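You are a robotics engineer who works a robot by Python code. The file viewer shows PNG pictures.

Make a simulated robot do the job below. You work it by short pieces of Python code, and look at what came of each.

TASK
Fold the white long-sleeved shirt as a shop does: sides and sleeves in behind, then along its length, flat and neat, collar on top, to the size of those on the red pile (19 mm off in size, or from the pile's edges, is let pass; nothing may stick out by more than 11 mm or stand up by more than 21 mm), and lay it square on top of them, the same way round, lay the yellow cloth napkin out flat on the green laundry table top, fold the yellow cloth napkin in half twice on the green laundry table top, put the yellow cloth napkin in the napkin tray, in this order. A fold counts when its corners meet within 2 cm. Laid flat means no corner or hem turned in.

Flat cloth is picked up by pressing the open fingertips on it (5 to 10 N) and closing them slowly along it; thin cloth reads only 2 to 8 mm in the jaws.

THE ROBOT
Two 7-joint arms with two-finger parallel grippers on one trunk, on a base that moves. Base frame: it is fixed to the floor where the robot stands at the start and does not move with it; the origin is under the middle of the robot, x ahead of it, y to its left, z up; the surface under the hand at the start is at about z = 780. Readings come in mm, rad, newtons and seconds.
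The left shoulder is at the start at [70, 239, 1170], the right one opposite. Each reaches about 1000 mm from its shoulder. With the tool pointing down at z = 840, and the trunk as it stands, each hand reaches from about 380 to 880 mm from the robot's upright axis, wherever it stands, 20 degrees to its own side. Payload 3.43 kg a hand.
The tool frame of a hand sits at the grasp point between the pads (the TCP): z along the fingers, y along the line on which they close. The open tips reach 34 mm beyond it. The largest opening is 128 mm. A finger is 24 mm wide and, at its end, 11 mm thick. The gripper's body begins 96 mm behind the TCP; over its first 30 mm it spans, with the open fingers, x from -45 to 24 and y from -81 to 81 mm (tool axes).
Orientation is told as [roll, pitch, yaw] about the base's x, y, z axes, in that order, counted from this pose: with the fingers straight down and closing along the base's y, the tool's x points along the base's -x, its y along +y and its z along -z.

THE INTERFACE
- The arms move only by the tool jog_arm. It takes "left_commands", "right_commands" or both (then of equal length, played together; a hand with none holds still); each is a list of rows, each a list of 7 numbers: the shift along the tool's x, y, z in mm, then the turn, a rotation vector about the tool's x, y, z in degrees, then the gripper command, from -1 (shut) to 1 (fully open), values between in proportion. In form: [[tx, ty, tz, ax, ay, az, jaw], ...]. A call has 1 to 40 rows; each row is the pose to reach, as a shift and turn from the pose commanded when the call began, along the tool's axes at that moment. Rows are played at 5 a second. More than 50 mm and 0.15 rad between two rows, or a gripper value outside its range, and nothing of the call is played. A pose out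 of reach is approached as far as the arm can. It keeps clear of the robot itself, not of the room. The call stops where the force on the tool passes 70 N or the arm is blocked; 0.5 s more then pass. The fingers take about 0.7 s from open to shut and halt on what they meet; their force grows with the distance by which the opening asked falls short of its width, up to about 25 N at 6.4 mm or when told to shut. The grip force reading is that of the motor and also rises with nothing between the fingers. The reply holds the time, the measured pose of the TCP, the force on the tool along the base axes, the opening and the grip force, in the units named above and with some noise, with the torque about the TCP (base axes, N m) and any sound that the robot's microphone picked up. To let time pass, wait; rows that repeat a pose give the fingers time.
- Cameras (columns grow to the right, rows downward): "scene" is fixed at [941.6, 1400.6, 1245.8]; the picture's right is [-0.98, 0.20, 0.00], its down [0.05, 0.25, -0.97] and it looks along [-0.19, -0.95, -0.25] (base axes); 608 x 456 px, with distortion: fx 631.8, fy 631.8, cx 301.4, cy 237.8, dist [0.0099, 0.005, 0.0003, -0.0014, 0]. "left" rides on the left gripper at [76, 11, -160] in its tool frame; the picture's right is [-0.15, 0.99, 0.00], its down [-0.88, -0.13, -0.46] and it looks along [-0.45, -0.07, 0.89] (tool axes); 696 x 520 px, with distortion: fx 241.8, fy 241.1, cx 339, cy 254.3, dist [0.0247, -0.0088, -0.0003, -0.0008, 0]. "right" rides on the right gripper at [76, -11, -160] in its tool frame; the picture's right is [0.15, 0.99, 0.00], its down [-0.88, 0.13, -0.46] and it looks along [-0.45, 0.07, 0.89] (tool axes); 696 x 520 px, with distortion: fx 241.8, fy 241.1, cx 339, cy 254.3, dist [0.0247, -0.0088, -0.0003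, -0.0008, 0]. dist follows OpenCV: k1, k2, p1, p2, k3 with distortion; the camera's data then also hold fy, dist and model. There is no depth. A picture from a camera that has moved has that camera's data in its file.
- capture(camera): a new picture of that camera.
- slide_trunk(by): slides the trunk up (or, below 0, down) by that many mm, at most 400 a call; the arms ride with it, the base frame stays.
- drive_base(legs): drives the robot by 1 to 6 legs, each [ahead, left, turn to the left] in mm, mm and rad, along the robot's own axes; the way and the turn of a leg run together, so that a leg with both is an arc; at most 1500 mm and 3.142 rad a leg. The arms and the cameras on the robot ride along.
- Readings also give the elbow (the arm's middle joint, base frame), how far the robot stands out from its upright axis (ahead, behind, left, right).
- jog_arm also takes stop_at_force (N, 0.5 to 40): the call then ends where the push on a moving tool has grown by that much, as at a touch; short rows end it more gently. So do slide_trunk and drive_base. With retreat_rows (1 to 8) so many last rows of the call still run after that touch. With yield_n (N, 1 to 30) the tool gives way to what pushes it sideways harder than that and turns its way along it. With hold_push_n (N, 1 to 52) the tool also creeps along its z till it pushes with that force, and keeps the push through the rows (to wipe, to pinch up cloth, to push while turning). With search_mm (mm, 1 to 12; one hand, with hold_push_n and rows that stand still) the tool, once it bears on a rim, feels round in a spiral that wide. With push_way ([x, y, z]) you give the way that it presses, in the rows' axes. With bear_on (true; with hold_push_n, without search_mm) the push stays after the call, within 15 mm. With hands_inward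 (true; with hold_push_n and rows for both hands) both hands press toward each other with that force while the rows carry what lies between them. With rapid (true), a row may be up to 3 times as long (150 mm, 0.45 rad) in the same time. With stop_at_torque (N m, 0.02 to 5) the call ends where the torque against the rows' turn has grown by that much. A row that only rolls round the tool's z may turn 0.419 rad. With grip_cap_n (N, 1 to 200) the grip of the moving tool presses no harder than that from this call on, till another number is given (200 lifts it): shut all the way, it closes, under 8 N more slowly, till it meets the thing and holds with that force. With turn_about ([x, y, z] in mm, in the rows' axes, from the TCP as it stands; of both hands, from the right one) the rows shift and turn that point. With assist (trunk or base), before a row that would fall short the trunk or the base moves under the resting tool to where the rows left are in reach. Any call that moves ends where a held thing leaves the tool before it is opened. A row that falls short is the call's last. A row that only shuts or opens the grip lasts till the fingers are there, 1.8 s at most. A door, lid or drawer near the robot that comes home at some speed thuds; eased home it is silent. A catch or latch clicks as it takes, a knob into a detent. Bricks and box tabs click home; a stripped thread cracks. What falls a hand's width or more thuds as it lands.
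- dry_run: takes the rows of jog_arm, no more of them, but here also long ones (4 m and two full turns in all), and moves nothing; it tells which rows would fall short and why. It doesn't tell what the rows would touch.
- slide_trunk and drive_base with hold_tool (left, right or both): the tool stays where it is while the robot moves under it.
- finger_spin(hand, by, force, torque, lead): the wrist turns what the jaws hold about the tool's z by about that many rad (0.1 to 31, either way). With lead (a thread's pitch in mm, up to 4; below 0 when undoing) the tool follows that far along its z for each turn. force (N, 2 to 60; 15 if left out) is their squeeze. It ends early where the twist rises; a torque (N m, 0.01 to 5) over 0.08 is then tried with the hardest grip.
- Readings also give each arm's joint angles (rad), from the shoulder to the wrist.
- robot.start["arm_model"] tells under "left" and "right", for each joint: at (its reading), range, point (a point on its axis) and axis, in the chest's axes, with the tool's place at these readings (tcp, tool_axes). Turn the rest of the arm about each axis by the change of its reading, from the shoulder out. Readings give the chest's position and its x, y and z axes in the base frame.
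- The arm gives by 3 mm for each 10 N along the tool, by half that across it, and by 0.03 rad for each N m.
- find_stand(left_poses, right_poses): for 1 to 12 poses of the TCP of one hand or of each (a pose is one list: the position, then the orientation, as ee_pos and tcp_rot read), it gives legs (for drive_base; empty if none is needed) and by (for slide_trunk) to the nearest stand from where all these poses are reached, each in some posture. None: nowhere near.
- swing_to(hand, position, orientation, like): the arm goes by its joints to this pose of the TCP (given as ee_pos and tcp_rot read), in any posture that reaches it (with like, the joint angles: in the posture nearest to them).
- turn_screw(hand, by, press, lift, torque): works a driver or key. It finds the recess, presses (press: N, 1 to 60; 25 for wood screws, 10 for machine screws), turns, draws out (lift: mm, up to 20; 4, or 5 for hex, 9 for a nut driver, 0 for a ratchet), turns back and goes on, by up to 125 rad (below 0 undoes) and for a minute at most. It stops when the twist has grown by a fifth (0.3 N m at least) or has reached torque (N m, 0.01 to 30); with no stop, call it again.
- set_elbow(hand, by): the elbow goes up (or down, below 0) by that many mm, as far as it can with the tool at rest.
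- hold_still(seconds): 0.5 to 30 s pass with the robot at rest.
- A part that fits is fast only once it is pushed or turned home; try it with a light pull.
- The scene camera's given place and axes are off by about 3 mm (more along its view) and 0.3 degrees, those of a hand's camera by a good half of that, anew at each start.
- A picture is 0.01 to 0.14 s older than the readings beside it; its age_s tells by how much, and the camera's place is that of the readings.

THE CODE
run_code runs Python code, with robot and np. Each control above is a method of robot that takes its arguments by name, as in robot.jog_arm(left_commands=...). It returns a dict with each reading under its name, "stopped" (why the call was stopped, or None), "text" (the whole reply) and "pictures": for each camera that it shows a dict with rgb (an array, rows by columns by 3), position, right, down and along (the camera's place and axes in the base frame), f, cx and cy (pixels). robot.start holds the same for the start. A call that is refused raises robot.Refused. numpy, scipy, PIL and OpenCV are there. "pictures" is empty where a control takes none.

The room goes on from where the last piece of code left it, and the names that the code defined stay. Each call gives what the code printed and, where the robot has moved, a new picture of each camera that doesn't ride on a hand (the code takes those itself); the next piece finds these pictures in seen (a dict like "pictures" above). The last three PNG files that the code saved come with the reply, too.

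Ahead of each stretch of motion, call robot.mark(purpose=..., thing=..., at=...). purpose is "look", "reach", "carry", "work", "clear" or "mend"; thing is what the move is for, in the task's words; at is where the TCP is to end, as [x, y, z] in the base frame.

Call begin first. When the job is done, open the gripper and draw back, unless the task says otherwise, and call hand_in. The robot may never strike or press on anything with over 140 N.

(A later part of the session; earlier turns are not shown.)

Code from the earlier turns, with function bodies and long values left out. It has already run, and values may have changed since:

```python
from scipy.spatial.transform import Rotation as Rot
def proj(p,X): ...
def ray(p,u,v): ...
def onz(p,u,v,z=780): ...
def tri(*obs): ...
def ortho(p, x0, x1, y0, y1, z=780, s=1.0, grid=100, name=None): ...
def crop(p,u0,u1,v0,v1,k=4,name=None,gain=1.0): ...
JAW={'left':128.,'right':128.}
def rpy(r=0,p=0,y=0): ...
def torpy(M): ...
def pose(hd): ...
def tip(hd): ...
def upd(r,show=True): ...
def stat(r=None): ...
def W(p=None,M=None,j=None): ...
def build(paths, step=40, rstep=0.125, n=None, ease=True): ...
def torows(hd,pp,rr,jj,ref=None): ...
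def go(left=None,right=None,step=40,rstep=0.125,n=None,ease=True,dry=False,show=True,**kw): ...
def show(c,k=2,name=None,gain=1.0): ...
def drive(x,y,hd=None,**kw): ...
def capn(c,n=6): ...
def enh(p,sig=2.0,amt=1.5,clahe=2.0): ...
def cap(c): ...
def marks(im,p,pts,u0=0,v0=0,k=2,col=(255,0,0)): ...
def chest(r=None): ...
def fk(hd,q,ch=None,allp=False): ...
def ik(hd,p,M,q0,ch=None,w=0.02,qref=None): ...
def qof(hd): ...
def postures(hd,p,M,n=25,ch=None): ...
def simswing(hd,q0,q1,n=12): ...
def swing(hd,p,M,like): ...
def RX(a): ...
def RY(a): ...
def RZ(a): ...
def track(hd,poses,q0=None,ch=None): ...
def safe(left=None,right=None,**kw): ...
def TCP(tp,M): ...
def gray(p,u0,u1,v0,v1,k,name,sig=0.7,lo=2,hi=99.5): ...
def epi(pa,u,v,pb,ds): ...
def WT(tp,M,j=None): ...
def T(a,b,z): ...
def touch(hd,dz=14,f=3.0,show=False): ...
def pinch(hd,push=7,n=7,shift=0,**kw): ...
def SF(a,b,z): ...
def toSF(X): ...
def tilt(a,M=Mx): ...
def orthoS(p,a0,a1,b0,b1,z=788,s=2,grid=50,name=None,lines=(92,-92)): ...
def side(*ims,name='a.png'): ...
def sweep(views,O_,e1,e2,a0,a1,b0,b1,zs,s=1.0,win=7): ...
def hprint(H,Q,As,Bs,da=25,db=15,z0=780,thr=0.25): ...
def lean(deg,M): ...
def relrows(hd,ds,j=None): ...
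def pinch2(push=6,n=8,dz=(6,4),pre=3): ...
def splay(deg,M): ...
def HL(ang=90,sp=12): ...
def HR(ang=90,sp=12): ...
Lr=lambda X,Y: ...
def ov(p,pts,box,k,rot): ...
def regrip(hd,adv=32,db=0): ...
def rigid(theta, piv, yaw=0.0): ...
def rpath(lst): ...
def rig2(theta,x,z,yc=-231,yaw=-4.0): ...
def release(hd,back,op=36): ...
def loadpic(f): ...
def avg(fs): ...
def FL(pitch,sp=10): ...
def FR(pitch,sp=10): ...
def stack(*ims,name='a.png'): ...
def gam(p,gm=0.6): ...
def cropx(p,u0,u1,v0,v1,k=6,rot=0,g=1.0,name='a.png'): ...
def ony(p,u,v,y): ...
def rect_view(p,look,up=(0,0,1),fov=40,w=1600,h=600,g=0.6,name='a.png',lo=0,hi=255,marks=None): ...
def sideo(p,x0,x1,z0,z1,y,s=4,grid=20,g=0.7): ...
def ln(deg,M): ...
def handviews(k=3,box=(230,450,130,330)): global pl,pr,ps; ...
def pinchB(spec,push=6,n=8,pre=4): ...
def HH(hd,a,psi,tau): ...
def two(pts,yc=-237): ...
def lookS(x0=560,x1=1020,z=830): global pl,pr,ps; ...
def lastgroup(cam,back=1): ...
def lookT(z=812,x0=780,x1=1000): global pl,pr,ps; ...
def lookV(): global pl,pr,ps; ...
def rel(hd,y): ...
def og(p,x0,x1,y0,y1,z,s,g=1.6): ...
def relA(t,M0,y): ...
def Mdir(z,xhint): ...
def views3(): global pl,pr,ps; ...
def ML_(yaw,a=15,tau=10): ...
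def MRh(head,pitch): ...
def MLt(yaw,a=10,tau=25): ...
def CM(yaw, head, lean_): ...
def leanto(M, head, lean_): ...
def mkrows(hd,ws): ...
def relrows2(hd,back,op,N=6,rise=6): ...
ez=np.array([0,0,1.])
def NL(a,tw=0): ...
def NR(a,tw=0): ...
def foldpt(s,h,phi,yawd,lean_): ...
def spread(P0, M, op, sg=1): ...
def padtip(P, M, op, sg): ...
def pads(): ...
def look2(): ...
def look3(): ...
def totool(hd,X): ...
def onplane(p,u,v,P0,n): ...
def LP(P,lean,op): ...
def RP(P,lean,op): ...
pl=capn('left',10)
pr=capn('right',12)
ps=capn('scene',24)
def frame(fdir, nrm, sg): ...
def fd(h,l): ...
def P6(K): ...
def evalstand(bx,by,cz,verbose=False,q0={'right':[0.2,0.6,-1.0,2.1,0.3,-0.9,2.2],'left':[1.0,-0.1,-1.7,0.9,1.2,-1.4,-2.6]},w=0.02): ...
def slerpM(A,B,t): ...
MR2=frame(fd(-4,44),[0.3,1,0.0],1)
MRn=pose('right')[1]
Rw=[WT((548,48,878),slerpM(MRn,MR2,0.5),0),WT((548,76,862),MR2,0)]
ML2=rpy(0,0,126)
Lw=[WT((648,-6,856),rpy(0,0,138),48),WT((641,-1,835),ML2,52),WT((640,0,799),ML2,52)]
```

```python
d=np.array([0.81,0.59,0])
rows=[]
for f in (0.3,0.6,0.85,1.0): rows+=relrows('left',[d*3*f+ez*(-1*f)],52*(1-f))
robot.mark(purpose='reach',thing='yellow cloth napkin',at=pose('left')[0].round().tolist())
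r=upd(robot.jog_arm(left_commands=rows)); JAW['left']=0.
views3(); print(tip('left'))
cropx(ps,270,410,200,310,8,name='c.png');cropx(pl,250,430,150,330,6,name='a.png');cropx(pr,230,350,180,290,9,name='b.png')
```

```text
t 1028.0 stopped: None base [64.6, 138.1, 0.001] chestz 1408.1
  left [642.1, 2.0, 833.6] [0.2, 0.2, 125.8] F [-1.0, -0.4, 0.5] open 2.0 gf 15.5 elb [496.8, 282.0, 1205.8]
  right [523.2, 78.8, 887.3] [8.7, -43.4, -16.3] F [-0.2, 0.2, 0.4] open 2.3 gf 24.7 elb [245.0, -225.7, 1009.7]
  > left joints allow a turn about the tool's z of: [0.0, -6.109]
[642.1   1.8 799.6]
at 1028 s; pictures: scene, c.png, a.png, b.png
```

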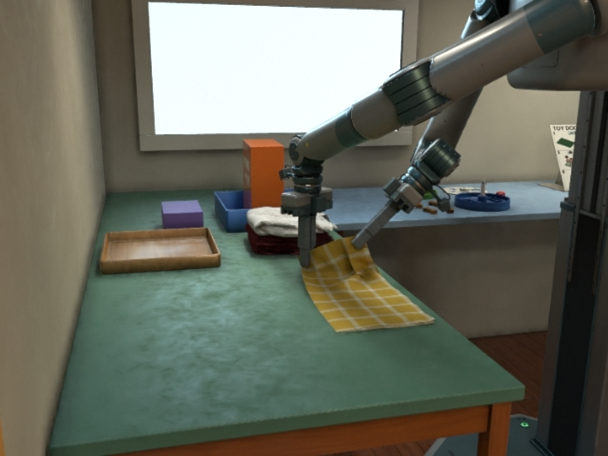

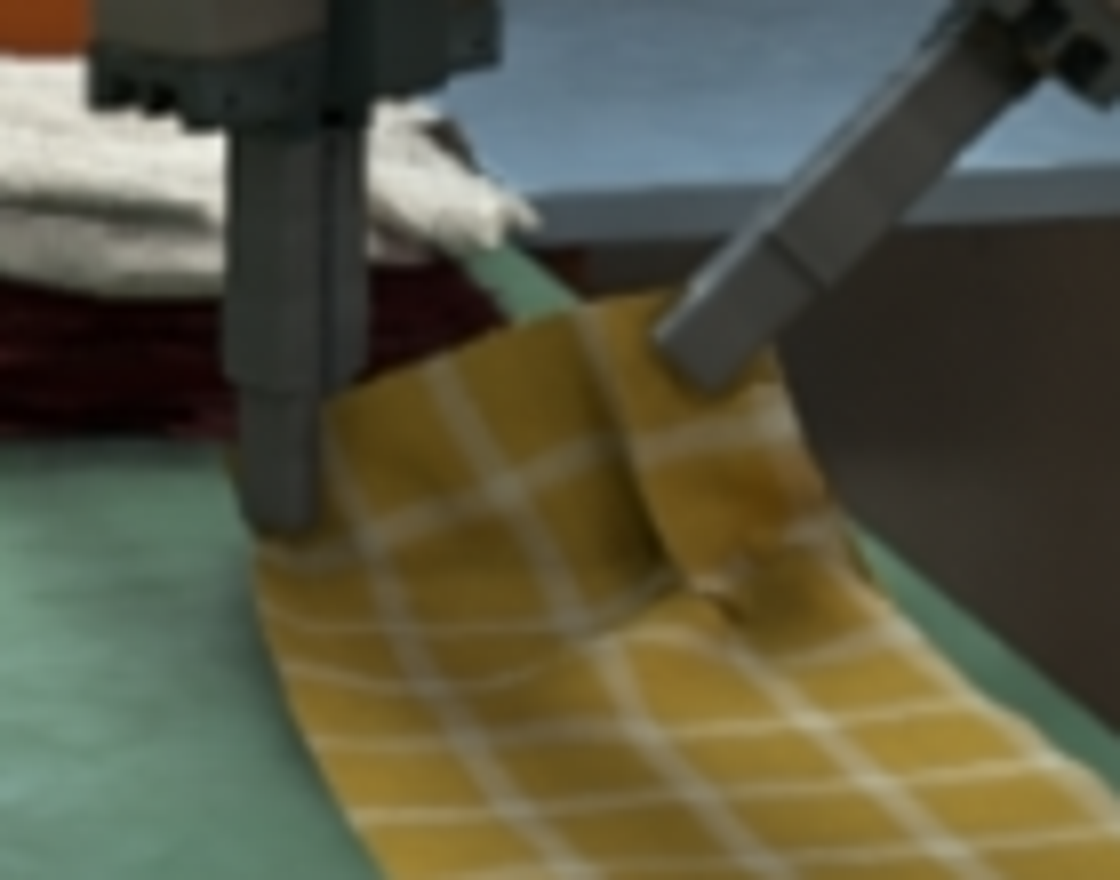

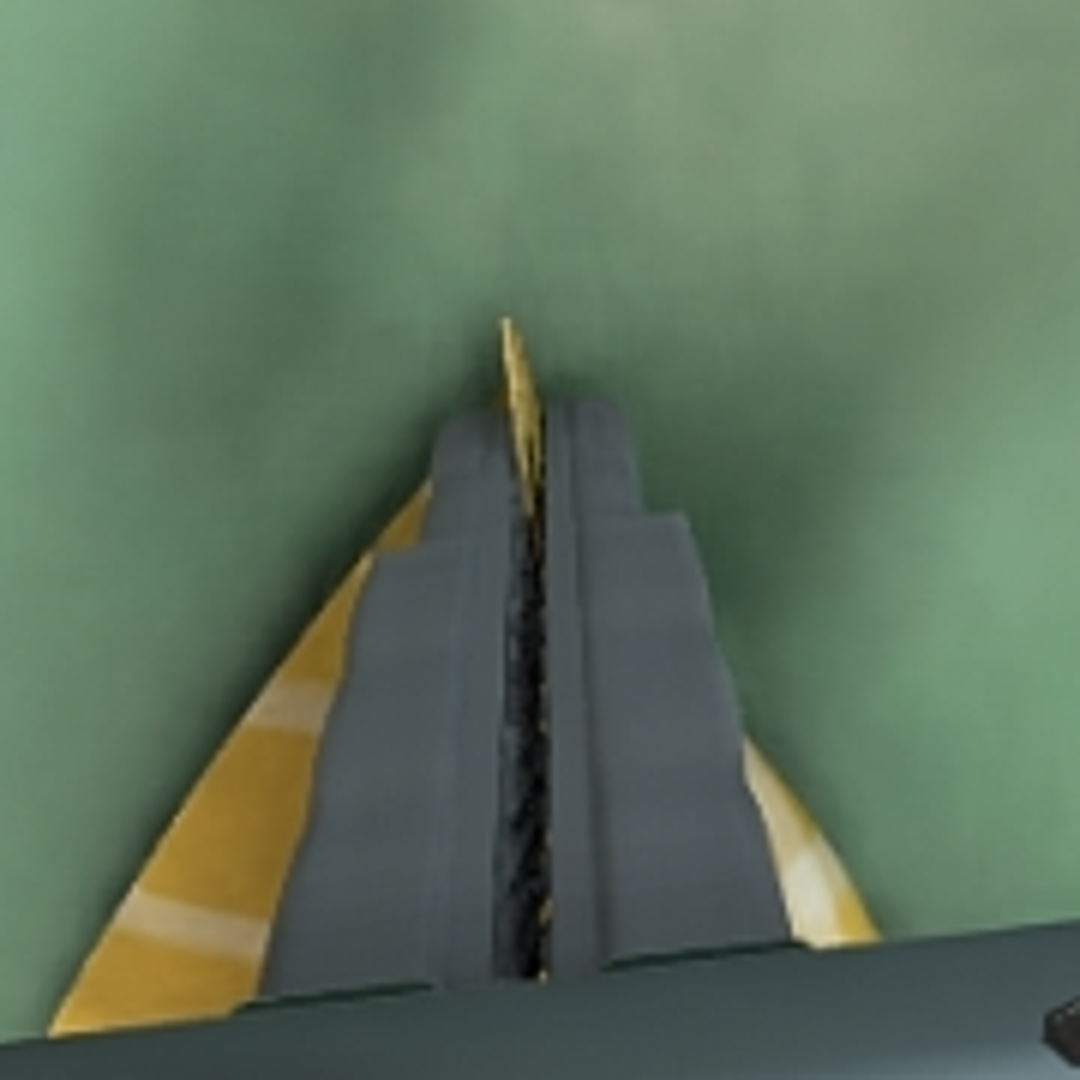

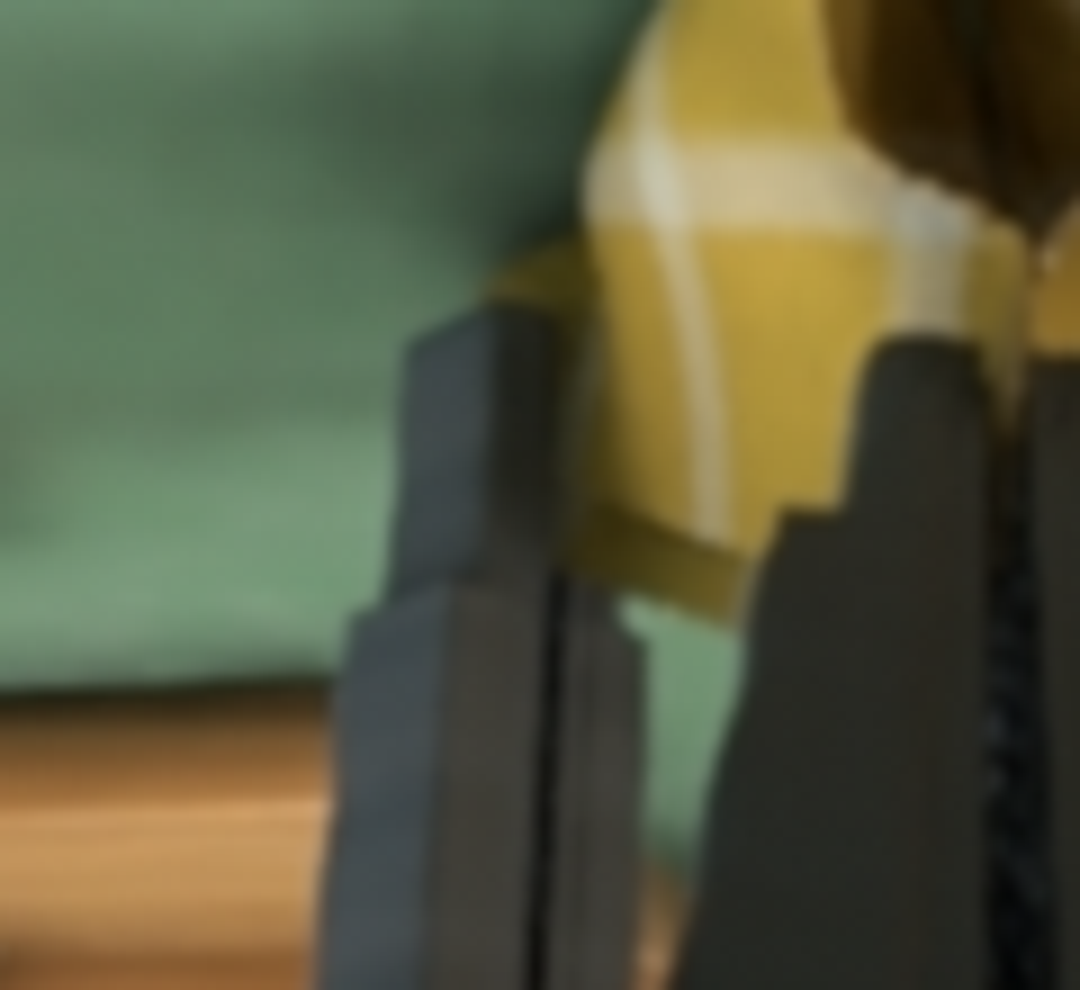

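```python
MLm=frame(fd(0,28),[0,1,0.1],-1); MRm=frame(fd(0,50),[0,1,0.1],1); MLn=pose('left')[1]; MRn=pose('right')[1]
Lw=[WT((646,18,828),slerpM(MLn,MLm,0.35),0),WT((648,52,868),slerpM(MLn,MLm,0.72),0),WT((646,98,895),MLm,0)]
Rw=[WT((532,76,874),slerpM(MRn,MRm,0.35),0),WT((514,80,887),slerpM(MRn,MRm,0.7),0),WT((505,94,895),MRm,0)]
for a,b in zip(Lw,Rw): print(round(np.linalg.norm(a[0]+34*a[1][:,2]-b[0]-34*b[1][:,2]),1))
robot.mark(purpose='work',thing='yellow cloth napkin',at=Lw[-1][0].round().tolist())
safe(left=Lw,right=Rw,step=20)
views3(); print(tip('left'),tip('right'))
cropx(ps,270,470,190,350,6,name='c.png')
```

```text
135.9
138.2
141.1
dry 10 every row is in reach
t 1030.4 stopped: None base [64.6, 138.1, 0.001] chestz 1409.0
  left [627.9, 99.9, 924.4] [-1.5, 28.0, 177.2] F [-2.2, -0.1, -0.2] open 2.2 gf 15.5 elb [506.1, 432.9, 1208.2]
  right [479.8, 94.8, 915.4] [5.2, -50.0, -7.0] F [1.5, 1.2, -0.1] open 2.3 gf 24.7 elb [225.3, -229.3, 1011.9]
  > left joints allow a turn about the tool's z of: [2.094, -3.491]
  > right joints allow a turn about the tool's z of: [2.443, -5.76]
[643.9 100.  894.4] [505.9  94.7 893.6]
at 1030 s; pictures: scene, a.png, b.png, c.png
```

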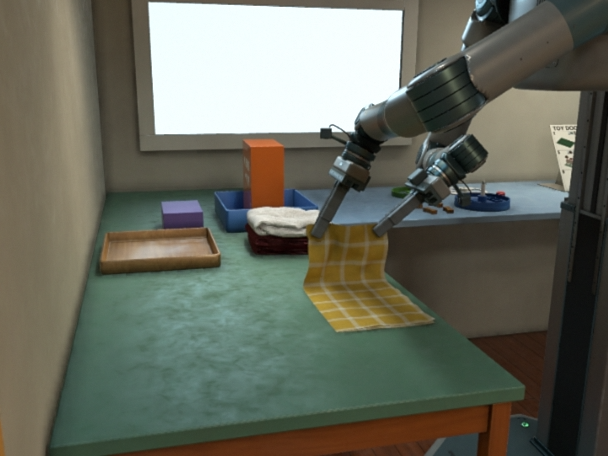

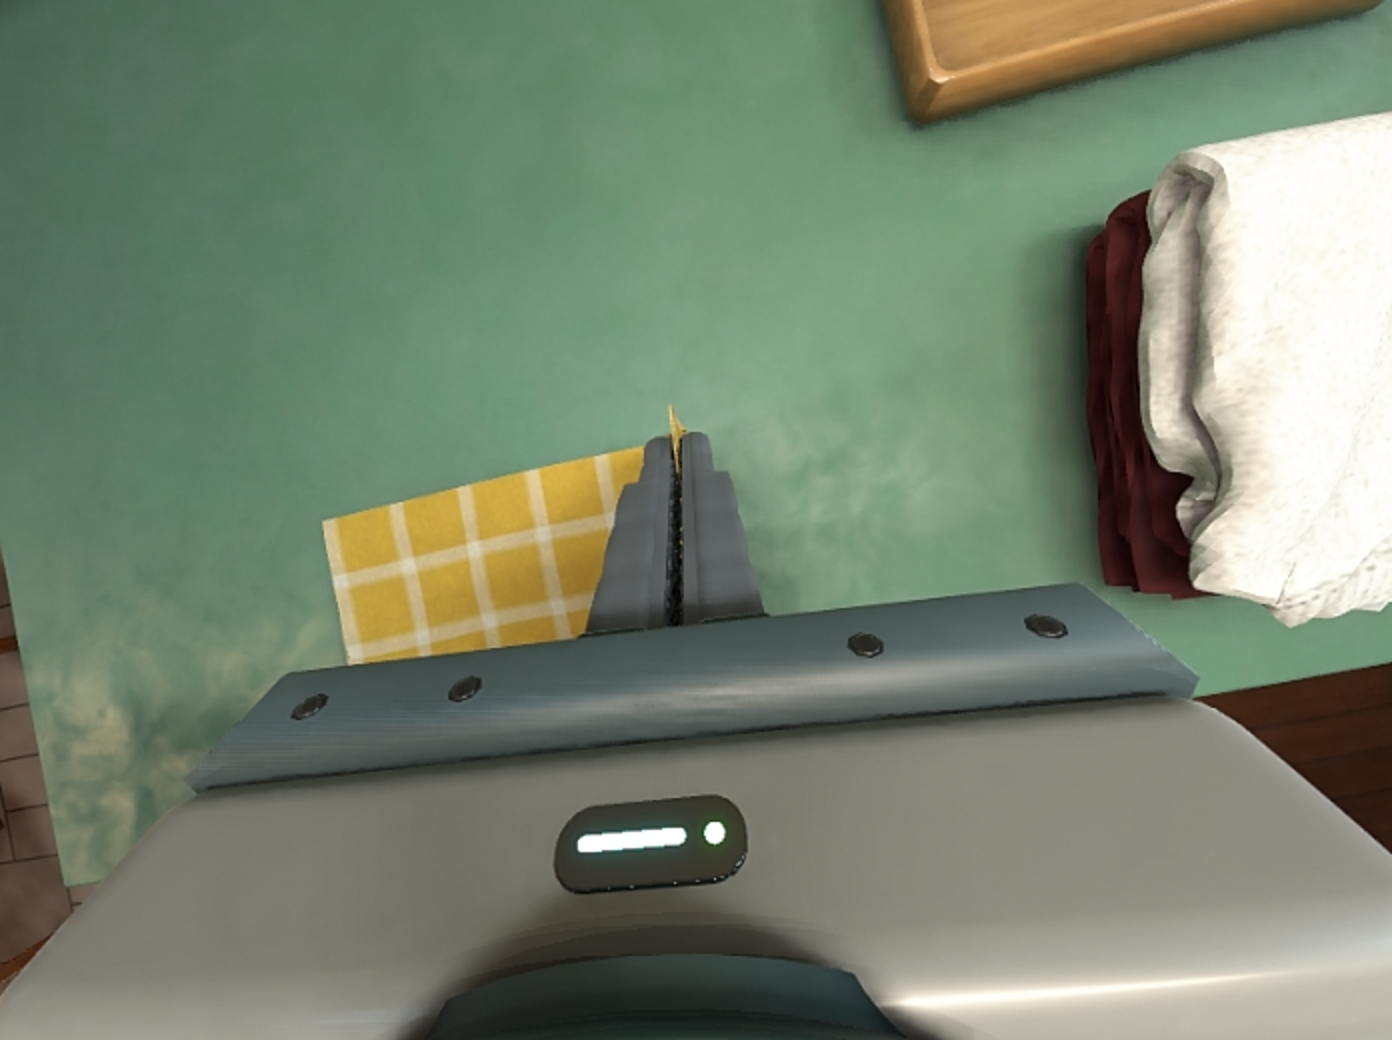

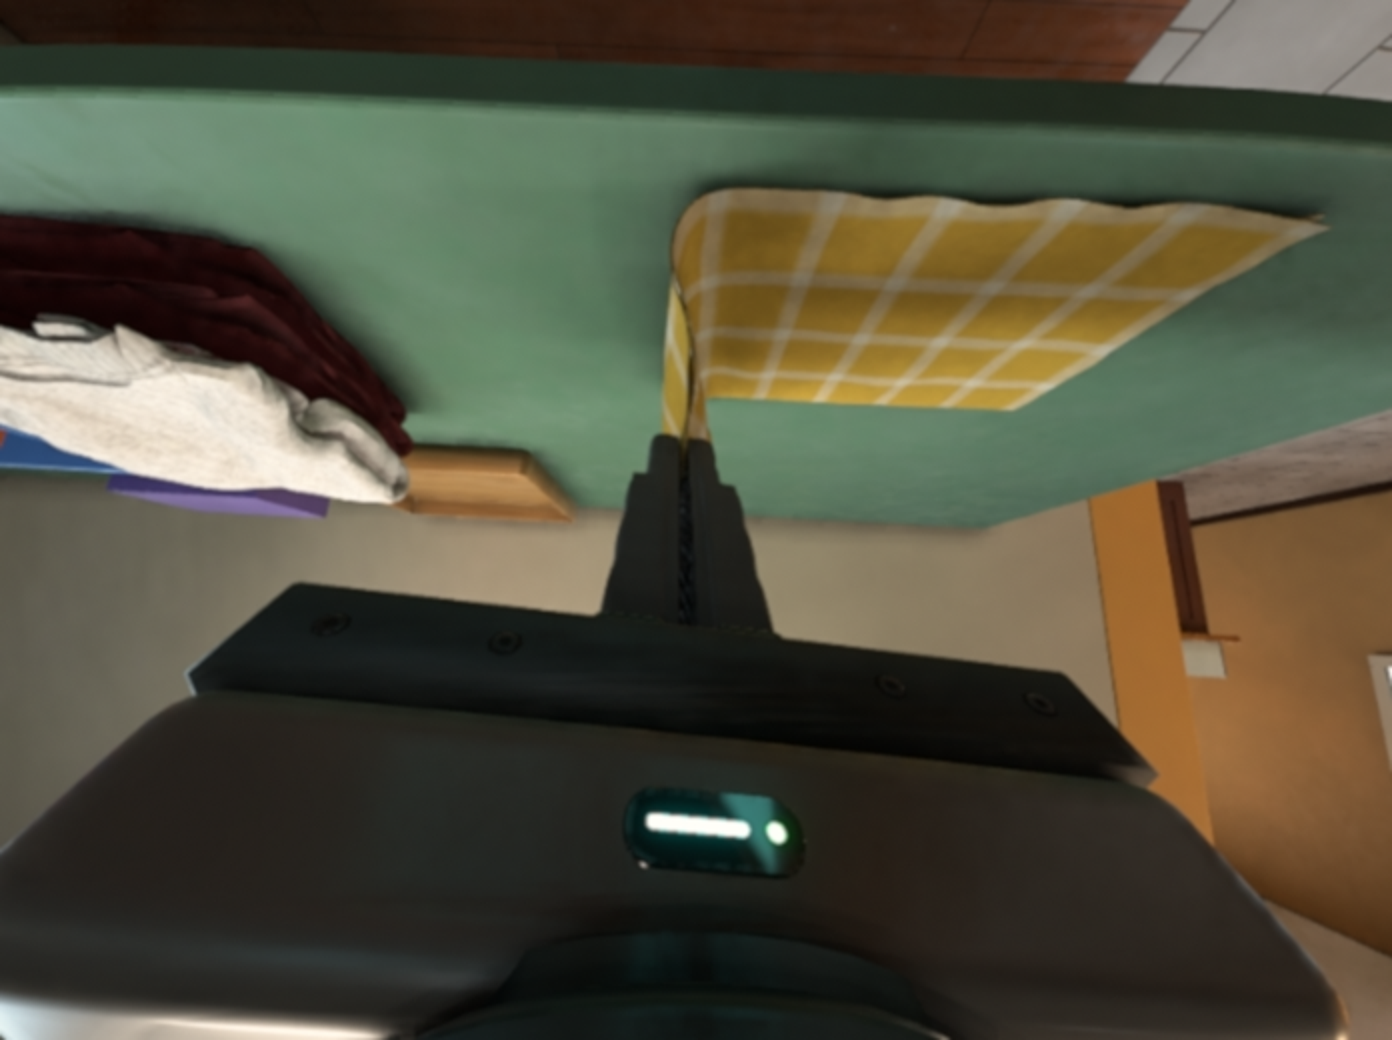

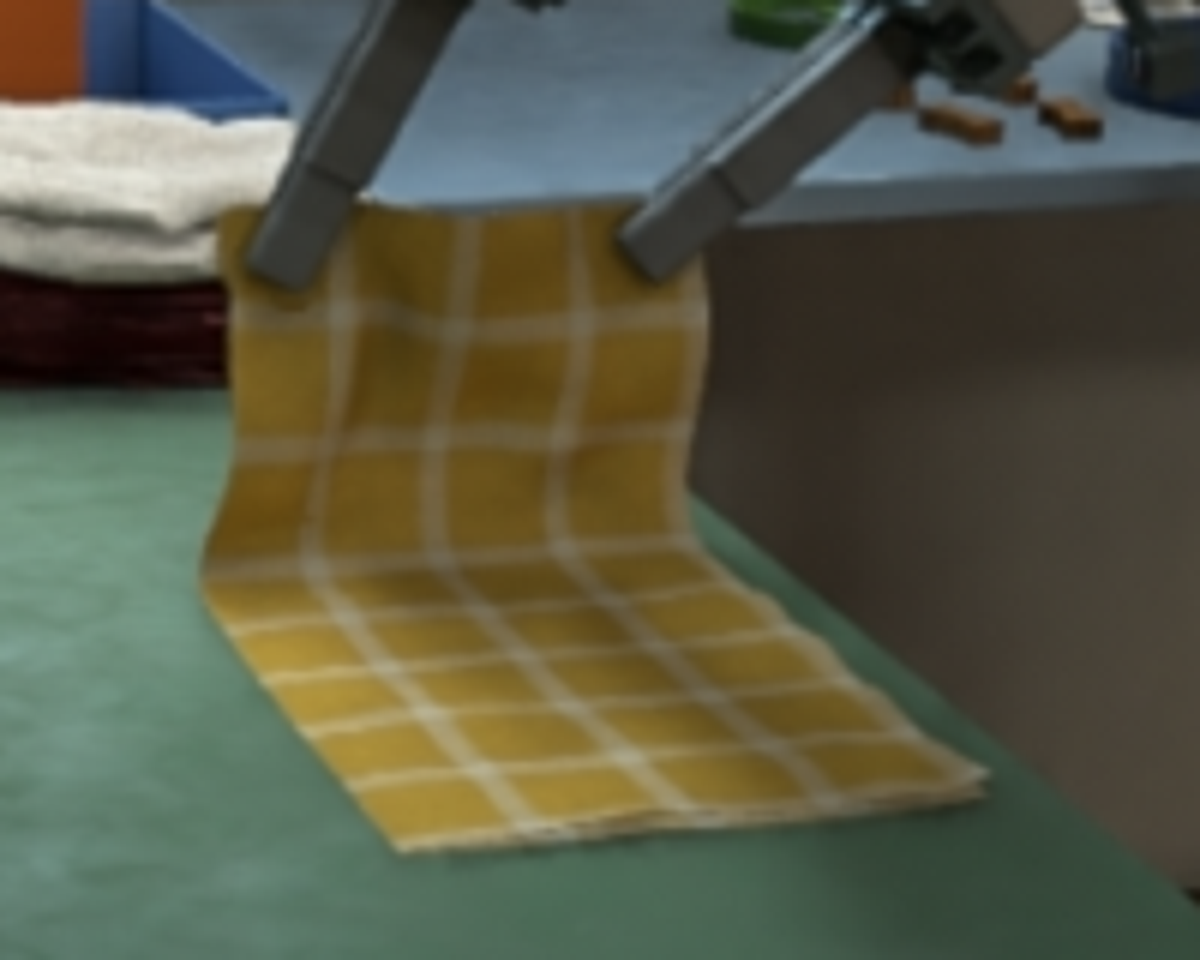

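```python
FL=onz(pl,161,260.5,782); print('FL',FL,onz(pr,507,204.5,782))
print('A bottom',onz(pr,663,108,783),'top',onz(pr,664.5,114,790))
print('hem',[onz(pr,u,v,783).tolist() for u,v in ((415,96),(475,99),(535,100),(595,101))])
print('closed',[onz(pl,u,v,782).tolist() for u,v in ((198,251.5),(232,243.5),(266,235.5),(300,228))])
pL,ML=pose('left'); pR,MR=pose('right')
robot.mark(purpose='work',thing='yellow cloth napkin',at=(pL+[0,118,0]).round().tolist())
drive(64.6,138.1+118,0.001)
views3(); print(tip('left'),tip('right'))
cropx(ps,270,470,190,350,6,name='c.png')
```

```text
FL [661.4 364.  782. ] [656.8 360.4 782. ]
A bottom [466.6 352.1 783. ] top [465.6 350.1 790. ]
hem [[474.3, 149.6, 783.0], [472.9, 198.9, 783.0], [469.6, 246.4, 783.0], [466.2, 293.0, 783.0]]
closed [[664.8, 307.9, 782.0], [667.5, 257.5, 782.0], [670.1, 208.0, 782.0], [671.9, 159.6, 782.0]]
t 1032.2 stopped: None base [61.5, 251.5, 0.01] chestz 1409.3
  left [627.9, 220.4, 924.5] [-1.5, 27.9, 177.5] F [-2.7, -0.4, -0.9] open 2.2 gf 15.4 elb [503.5, 553.1, 1210.2]
  right [479.7, 214.6, 914.2] [5.2, -50.0, -6.5] F [2.3, 1.3, -0.4] open 2.3 gf 24.4 elb [226.0, -111.1, 1008.7]
[643.8 220.6 894.5] [505.8 214.7 892.4]
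at 1032 s; pictures: scene, a.png, b.png, c.png
```

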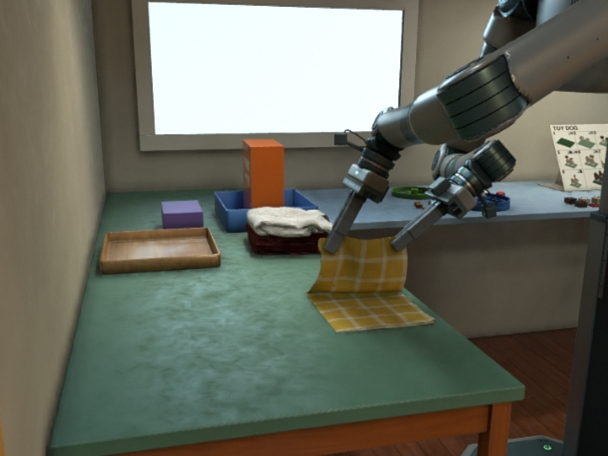

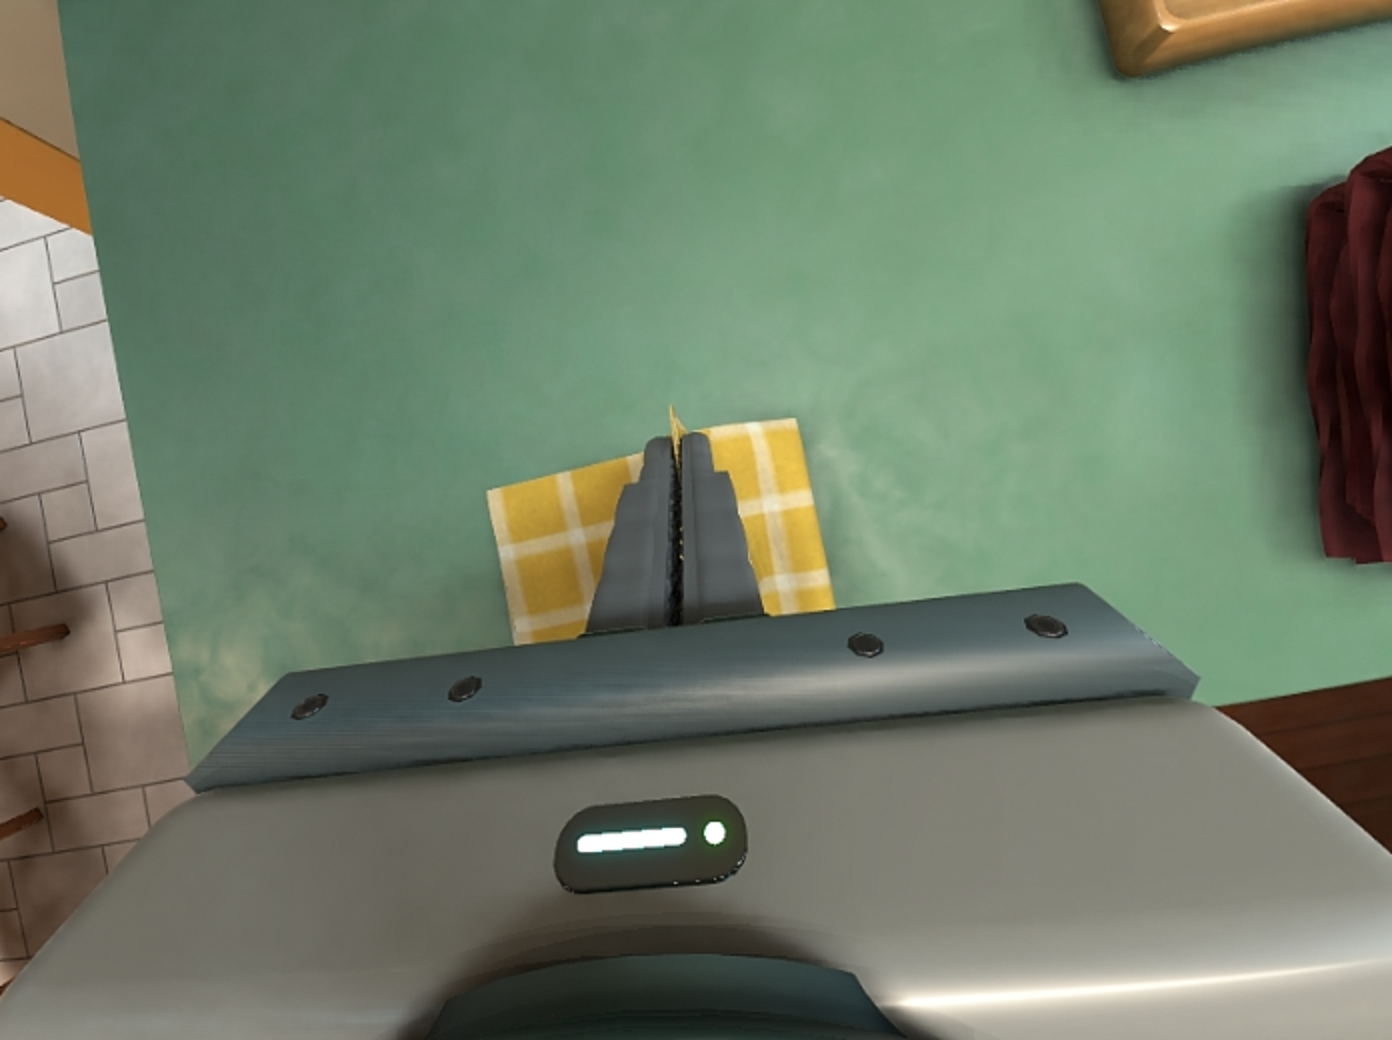

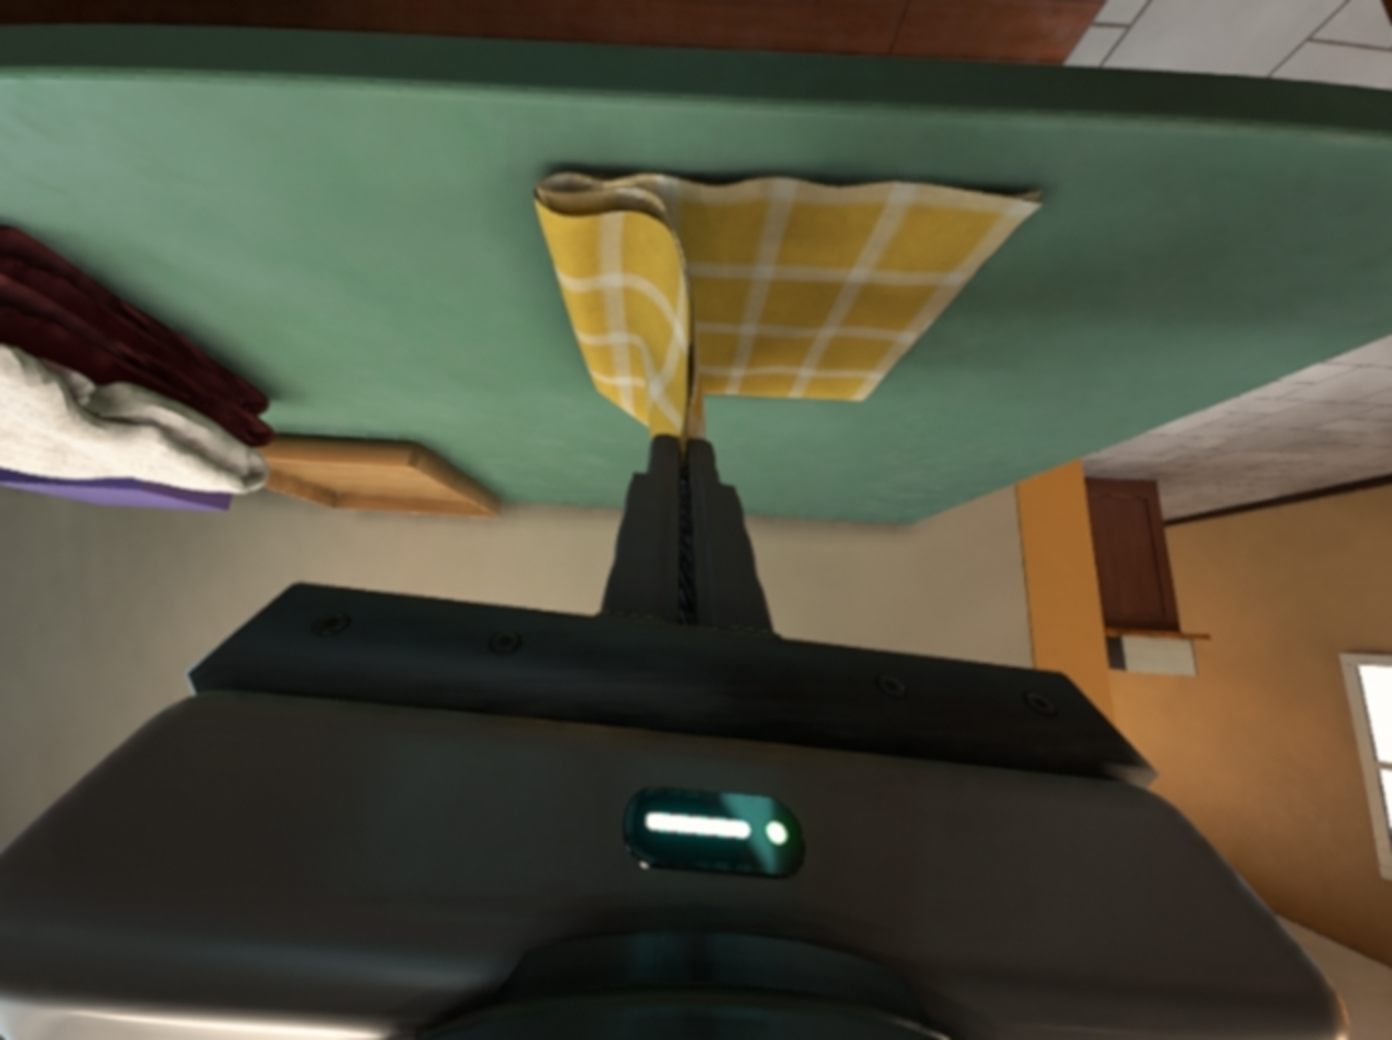

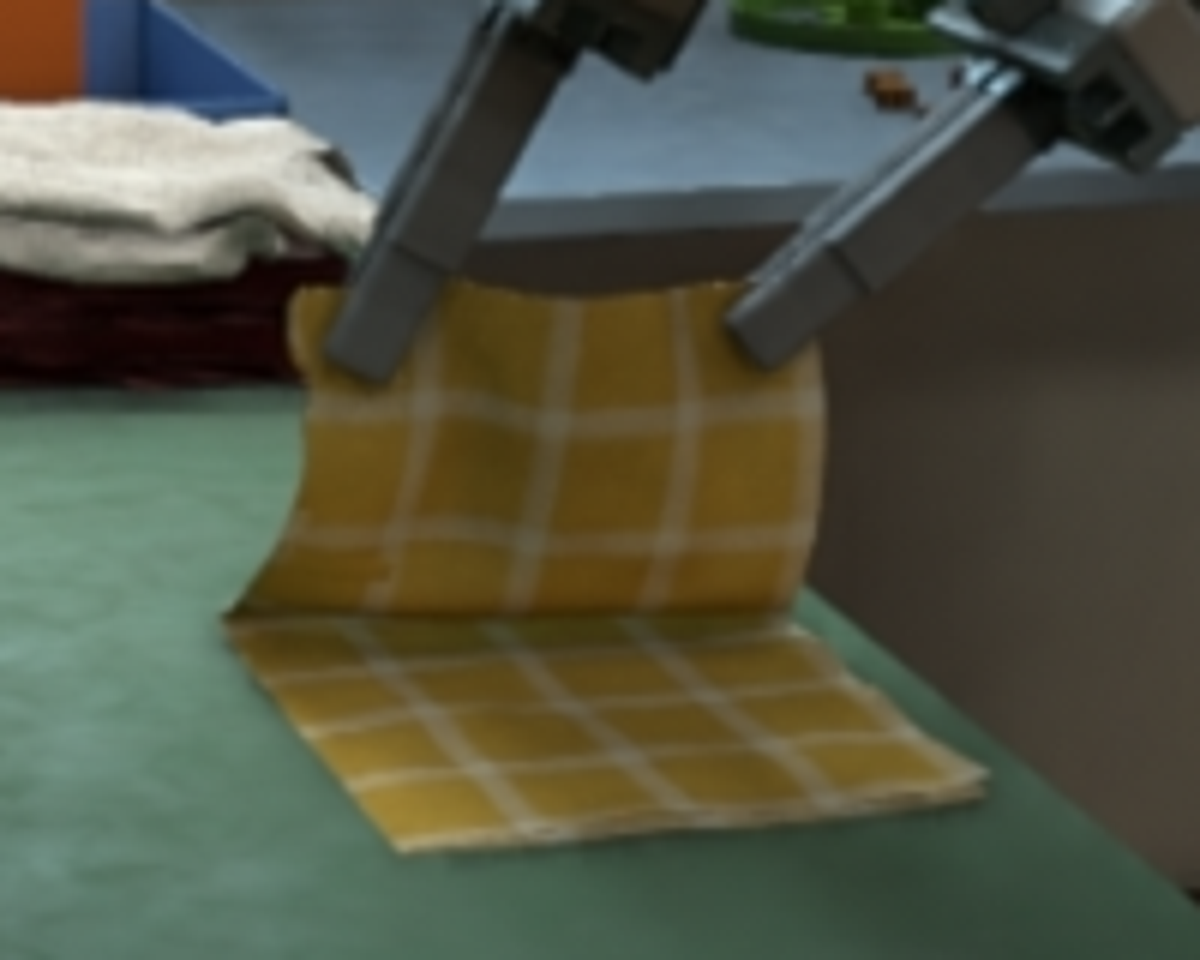

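```python
print('fold far',onz(pl,398,209.5,786),'fold near',onz(pr,267.5,95,790))
print('FL',onz(pl,243.5,245.5,782),'A',onz(pr,521,96,783),onz(pr,521.5,102,790))
og(pl,560,700,100,400,784,4,1.2).save('a.png'); cropx(pr,255,375,70,150,10,name='b.png')
```

```text
fold far [671.3 147.3 786. ] fold near [477.  147.1 790. ]
FL [660.5 360.7 782. ] A [465.1 351.  783. ] [464.  349.7 790. ]
at 1032 s; pictures: a.png, b.png
```

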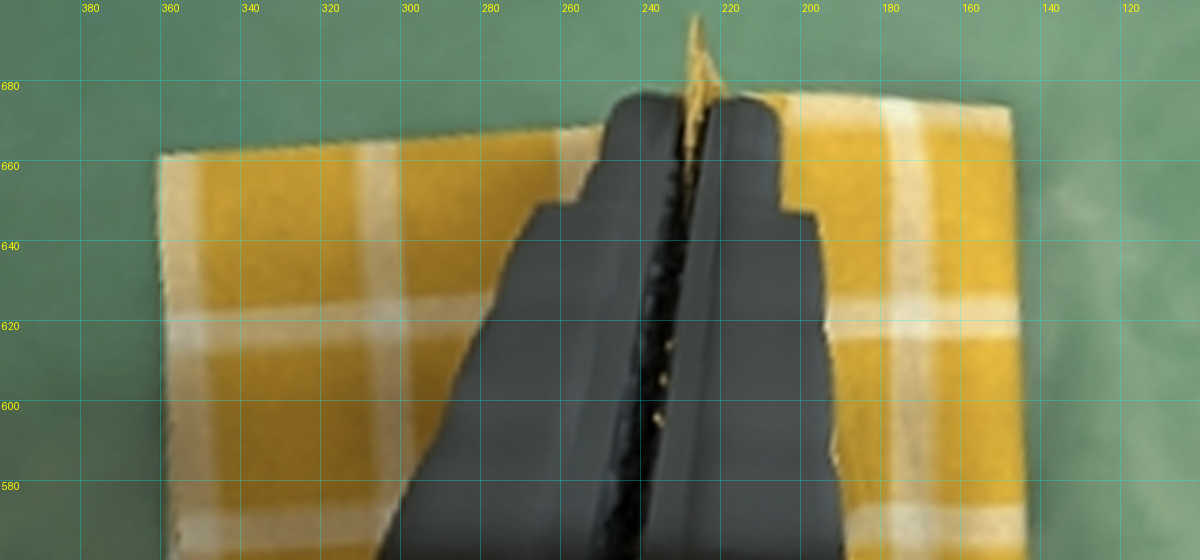

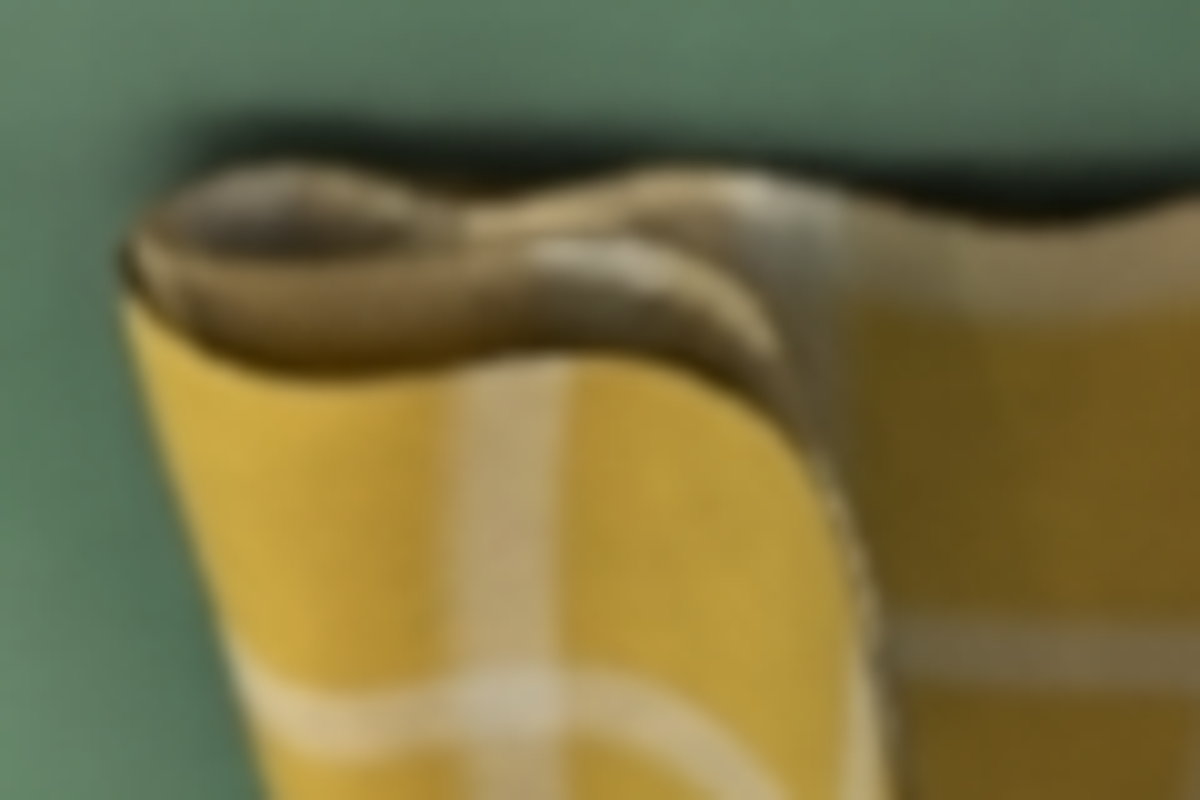

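```python
def ori(el,lean0,sg):
    # hand attitude when the cloth runs at this elevation toward +y (90 = hanging)
    return Rot.from_rotvec(np.radians(90-el)*np.array([-1.,0,0])).as_matrix()@frame(fd(0,lean0),[0,1,0],sg)
Lw=[WT((642,220,918),ori(85,30,-1),0),WT((642,224,938),ori(76,31,-1),0)]
Rw=[WT((506.5,213,918),ori(85,50,1),0),WT((506.5,215,938),ori(76,50,1),0)]
robot.mark(purpose='work',thing='yellow cloth napkin',at=Lw[-1][0].round().tolist())
safe(left=Lw,right=Rw,step=15)
views3(); print(tip('left'),tip('right'))
cropx(ps,270,470,190,350,6,name='c.png'); og(pl,560,700,100,400,784,4,1.2).save('a.png')
```

```text
dry 5 every row is in reach
t 1034.5 stopped: None base [61.4, 251.2, 0.01] chestz 1408.1
  left [625.8, 230.2, 966.0] [16.3, 30.2, -172.0] F [-0.8, 0.1, 0.0] open 2.2 gf 15.6 elb [487.9, 616.2, 1206.7]
  right [480.6, 220.1, 959.8] [-21.0, -47.9, 16.0] F [0.6, 0.0, 0.4] open 2.3 gf 25.6 elb [239.3, -57.8, 997.0]
  > left joints allow a turn about the tool's z of: [2.618, -3.491]
  > right joints allow a turn about the tool's z of: [2.618, -4.189]
[643.4 223.  937.8] [506.6 214.9 938.5]
at 1035 s; pictures: scene, b.png, c.png, a.png
```

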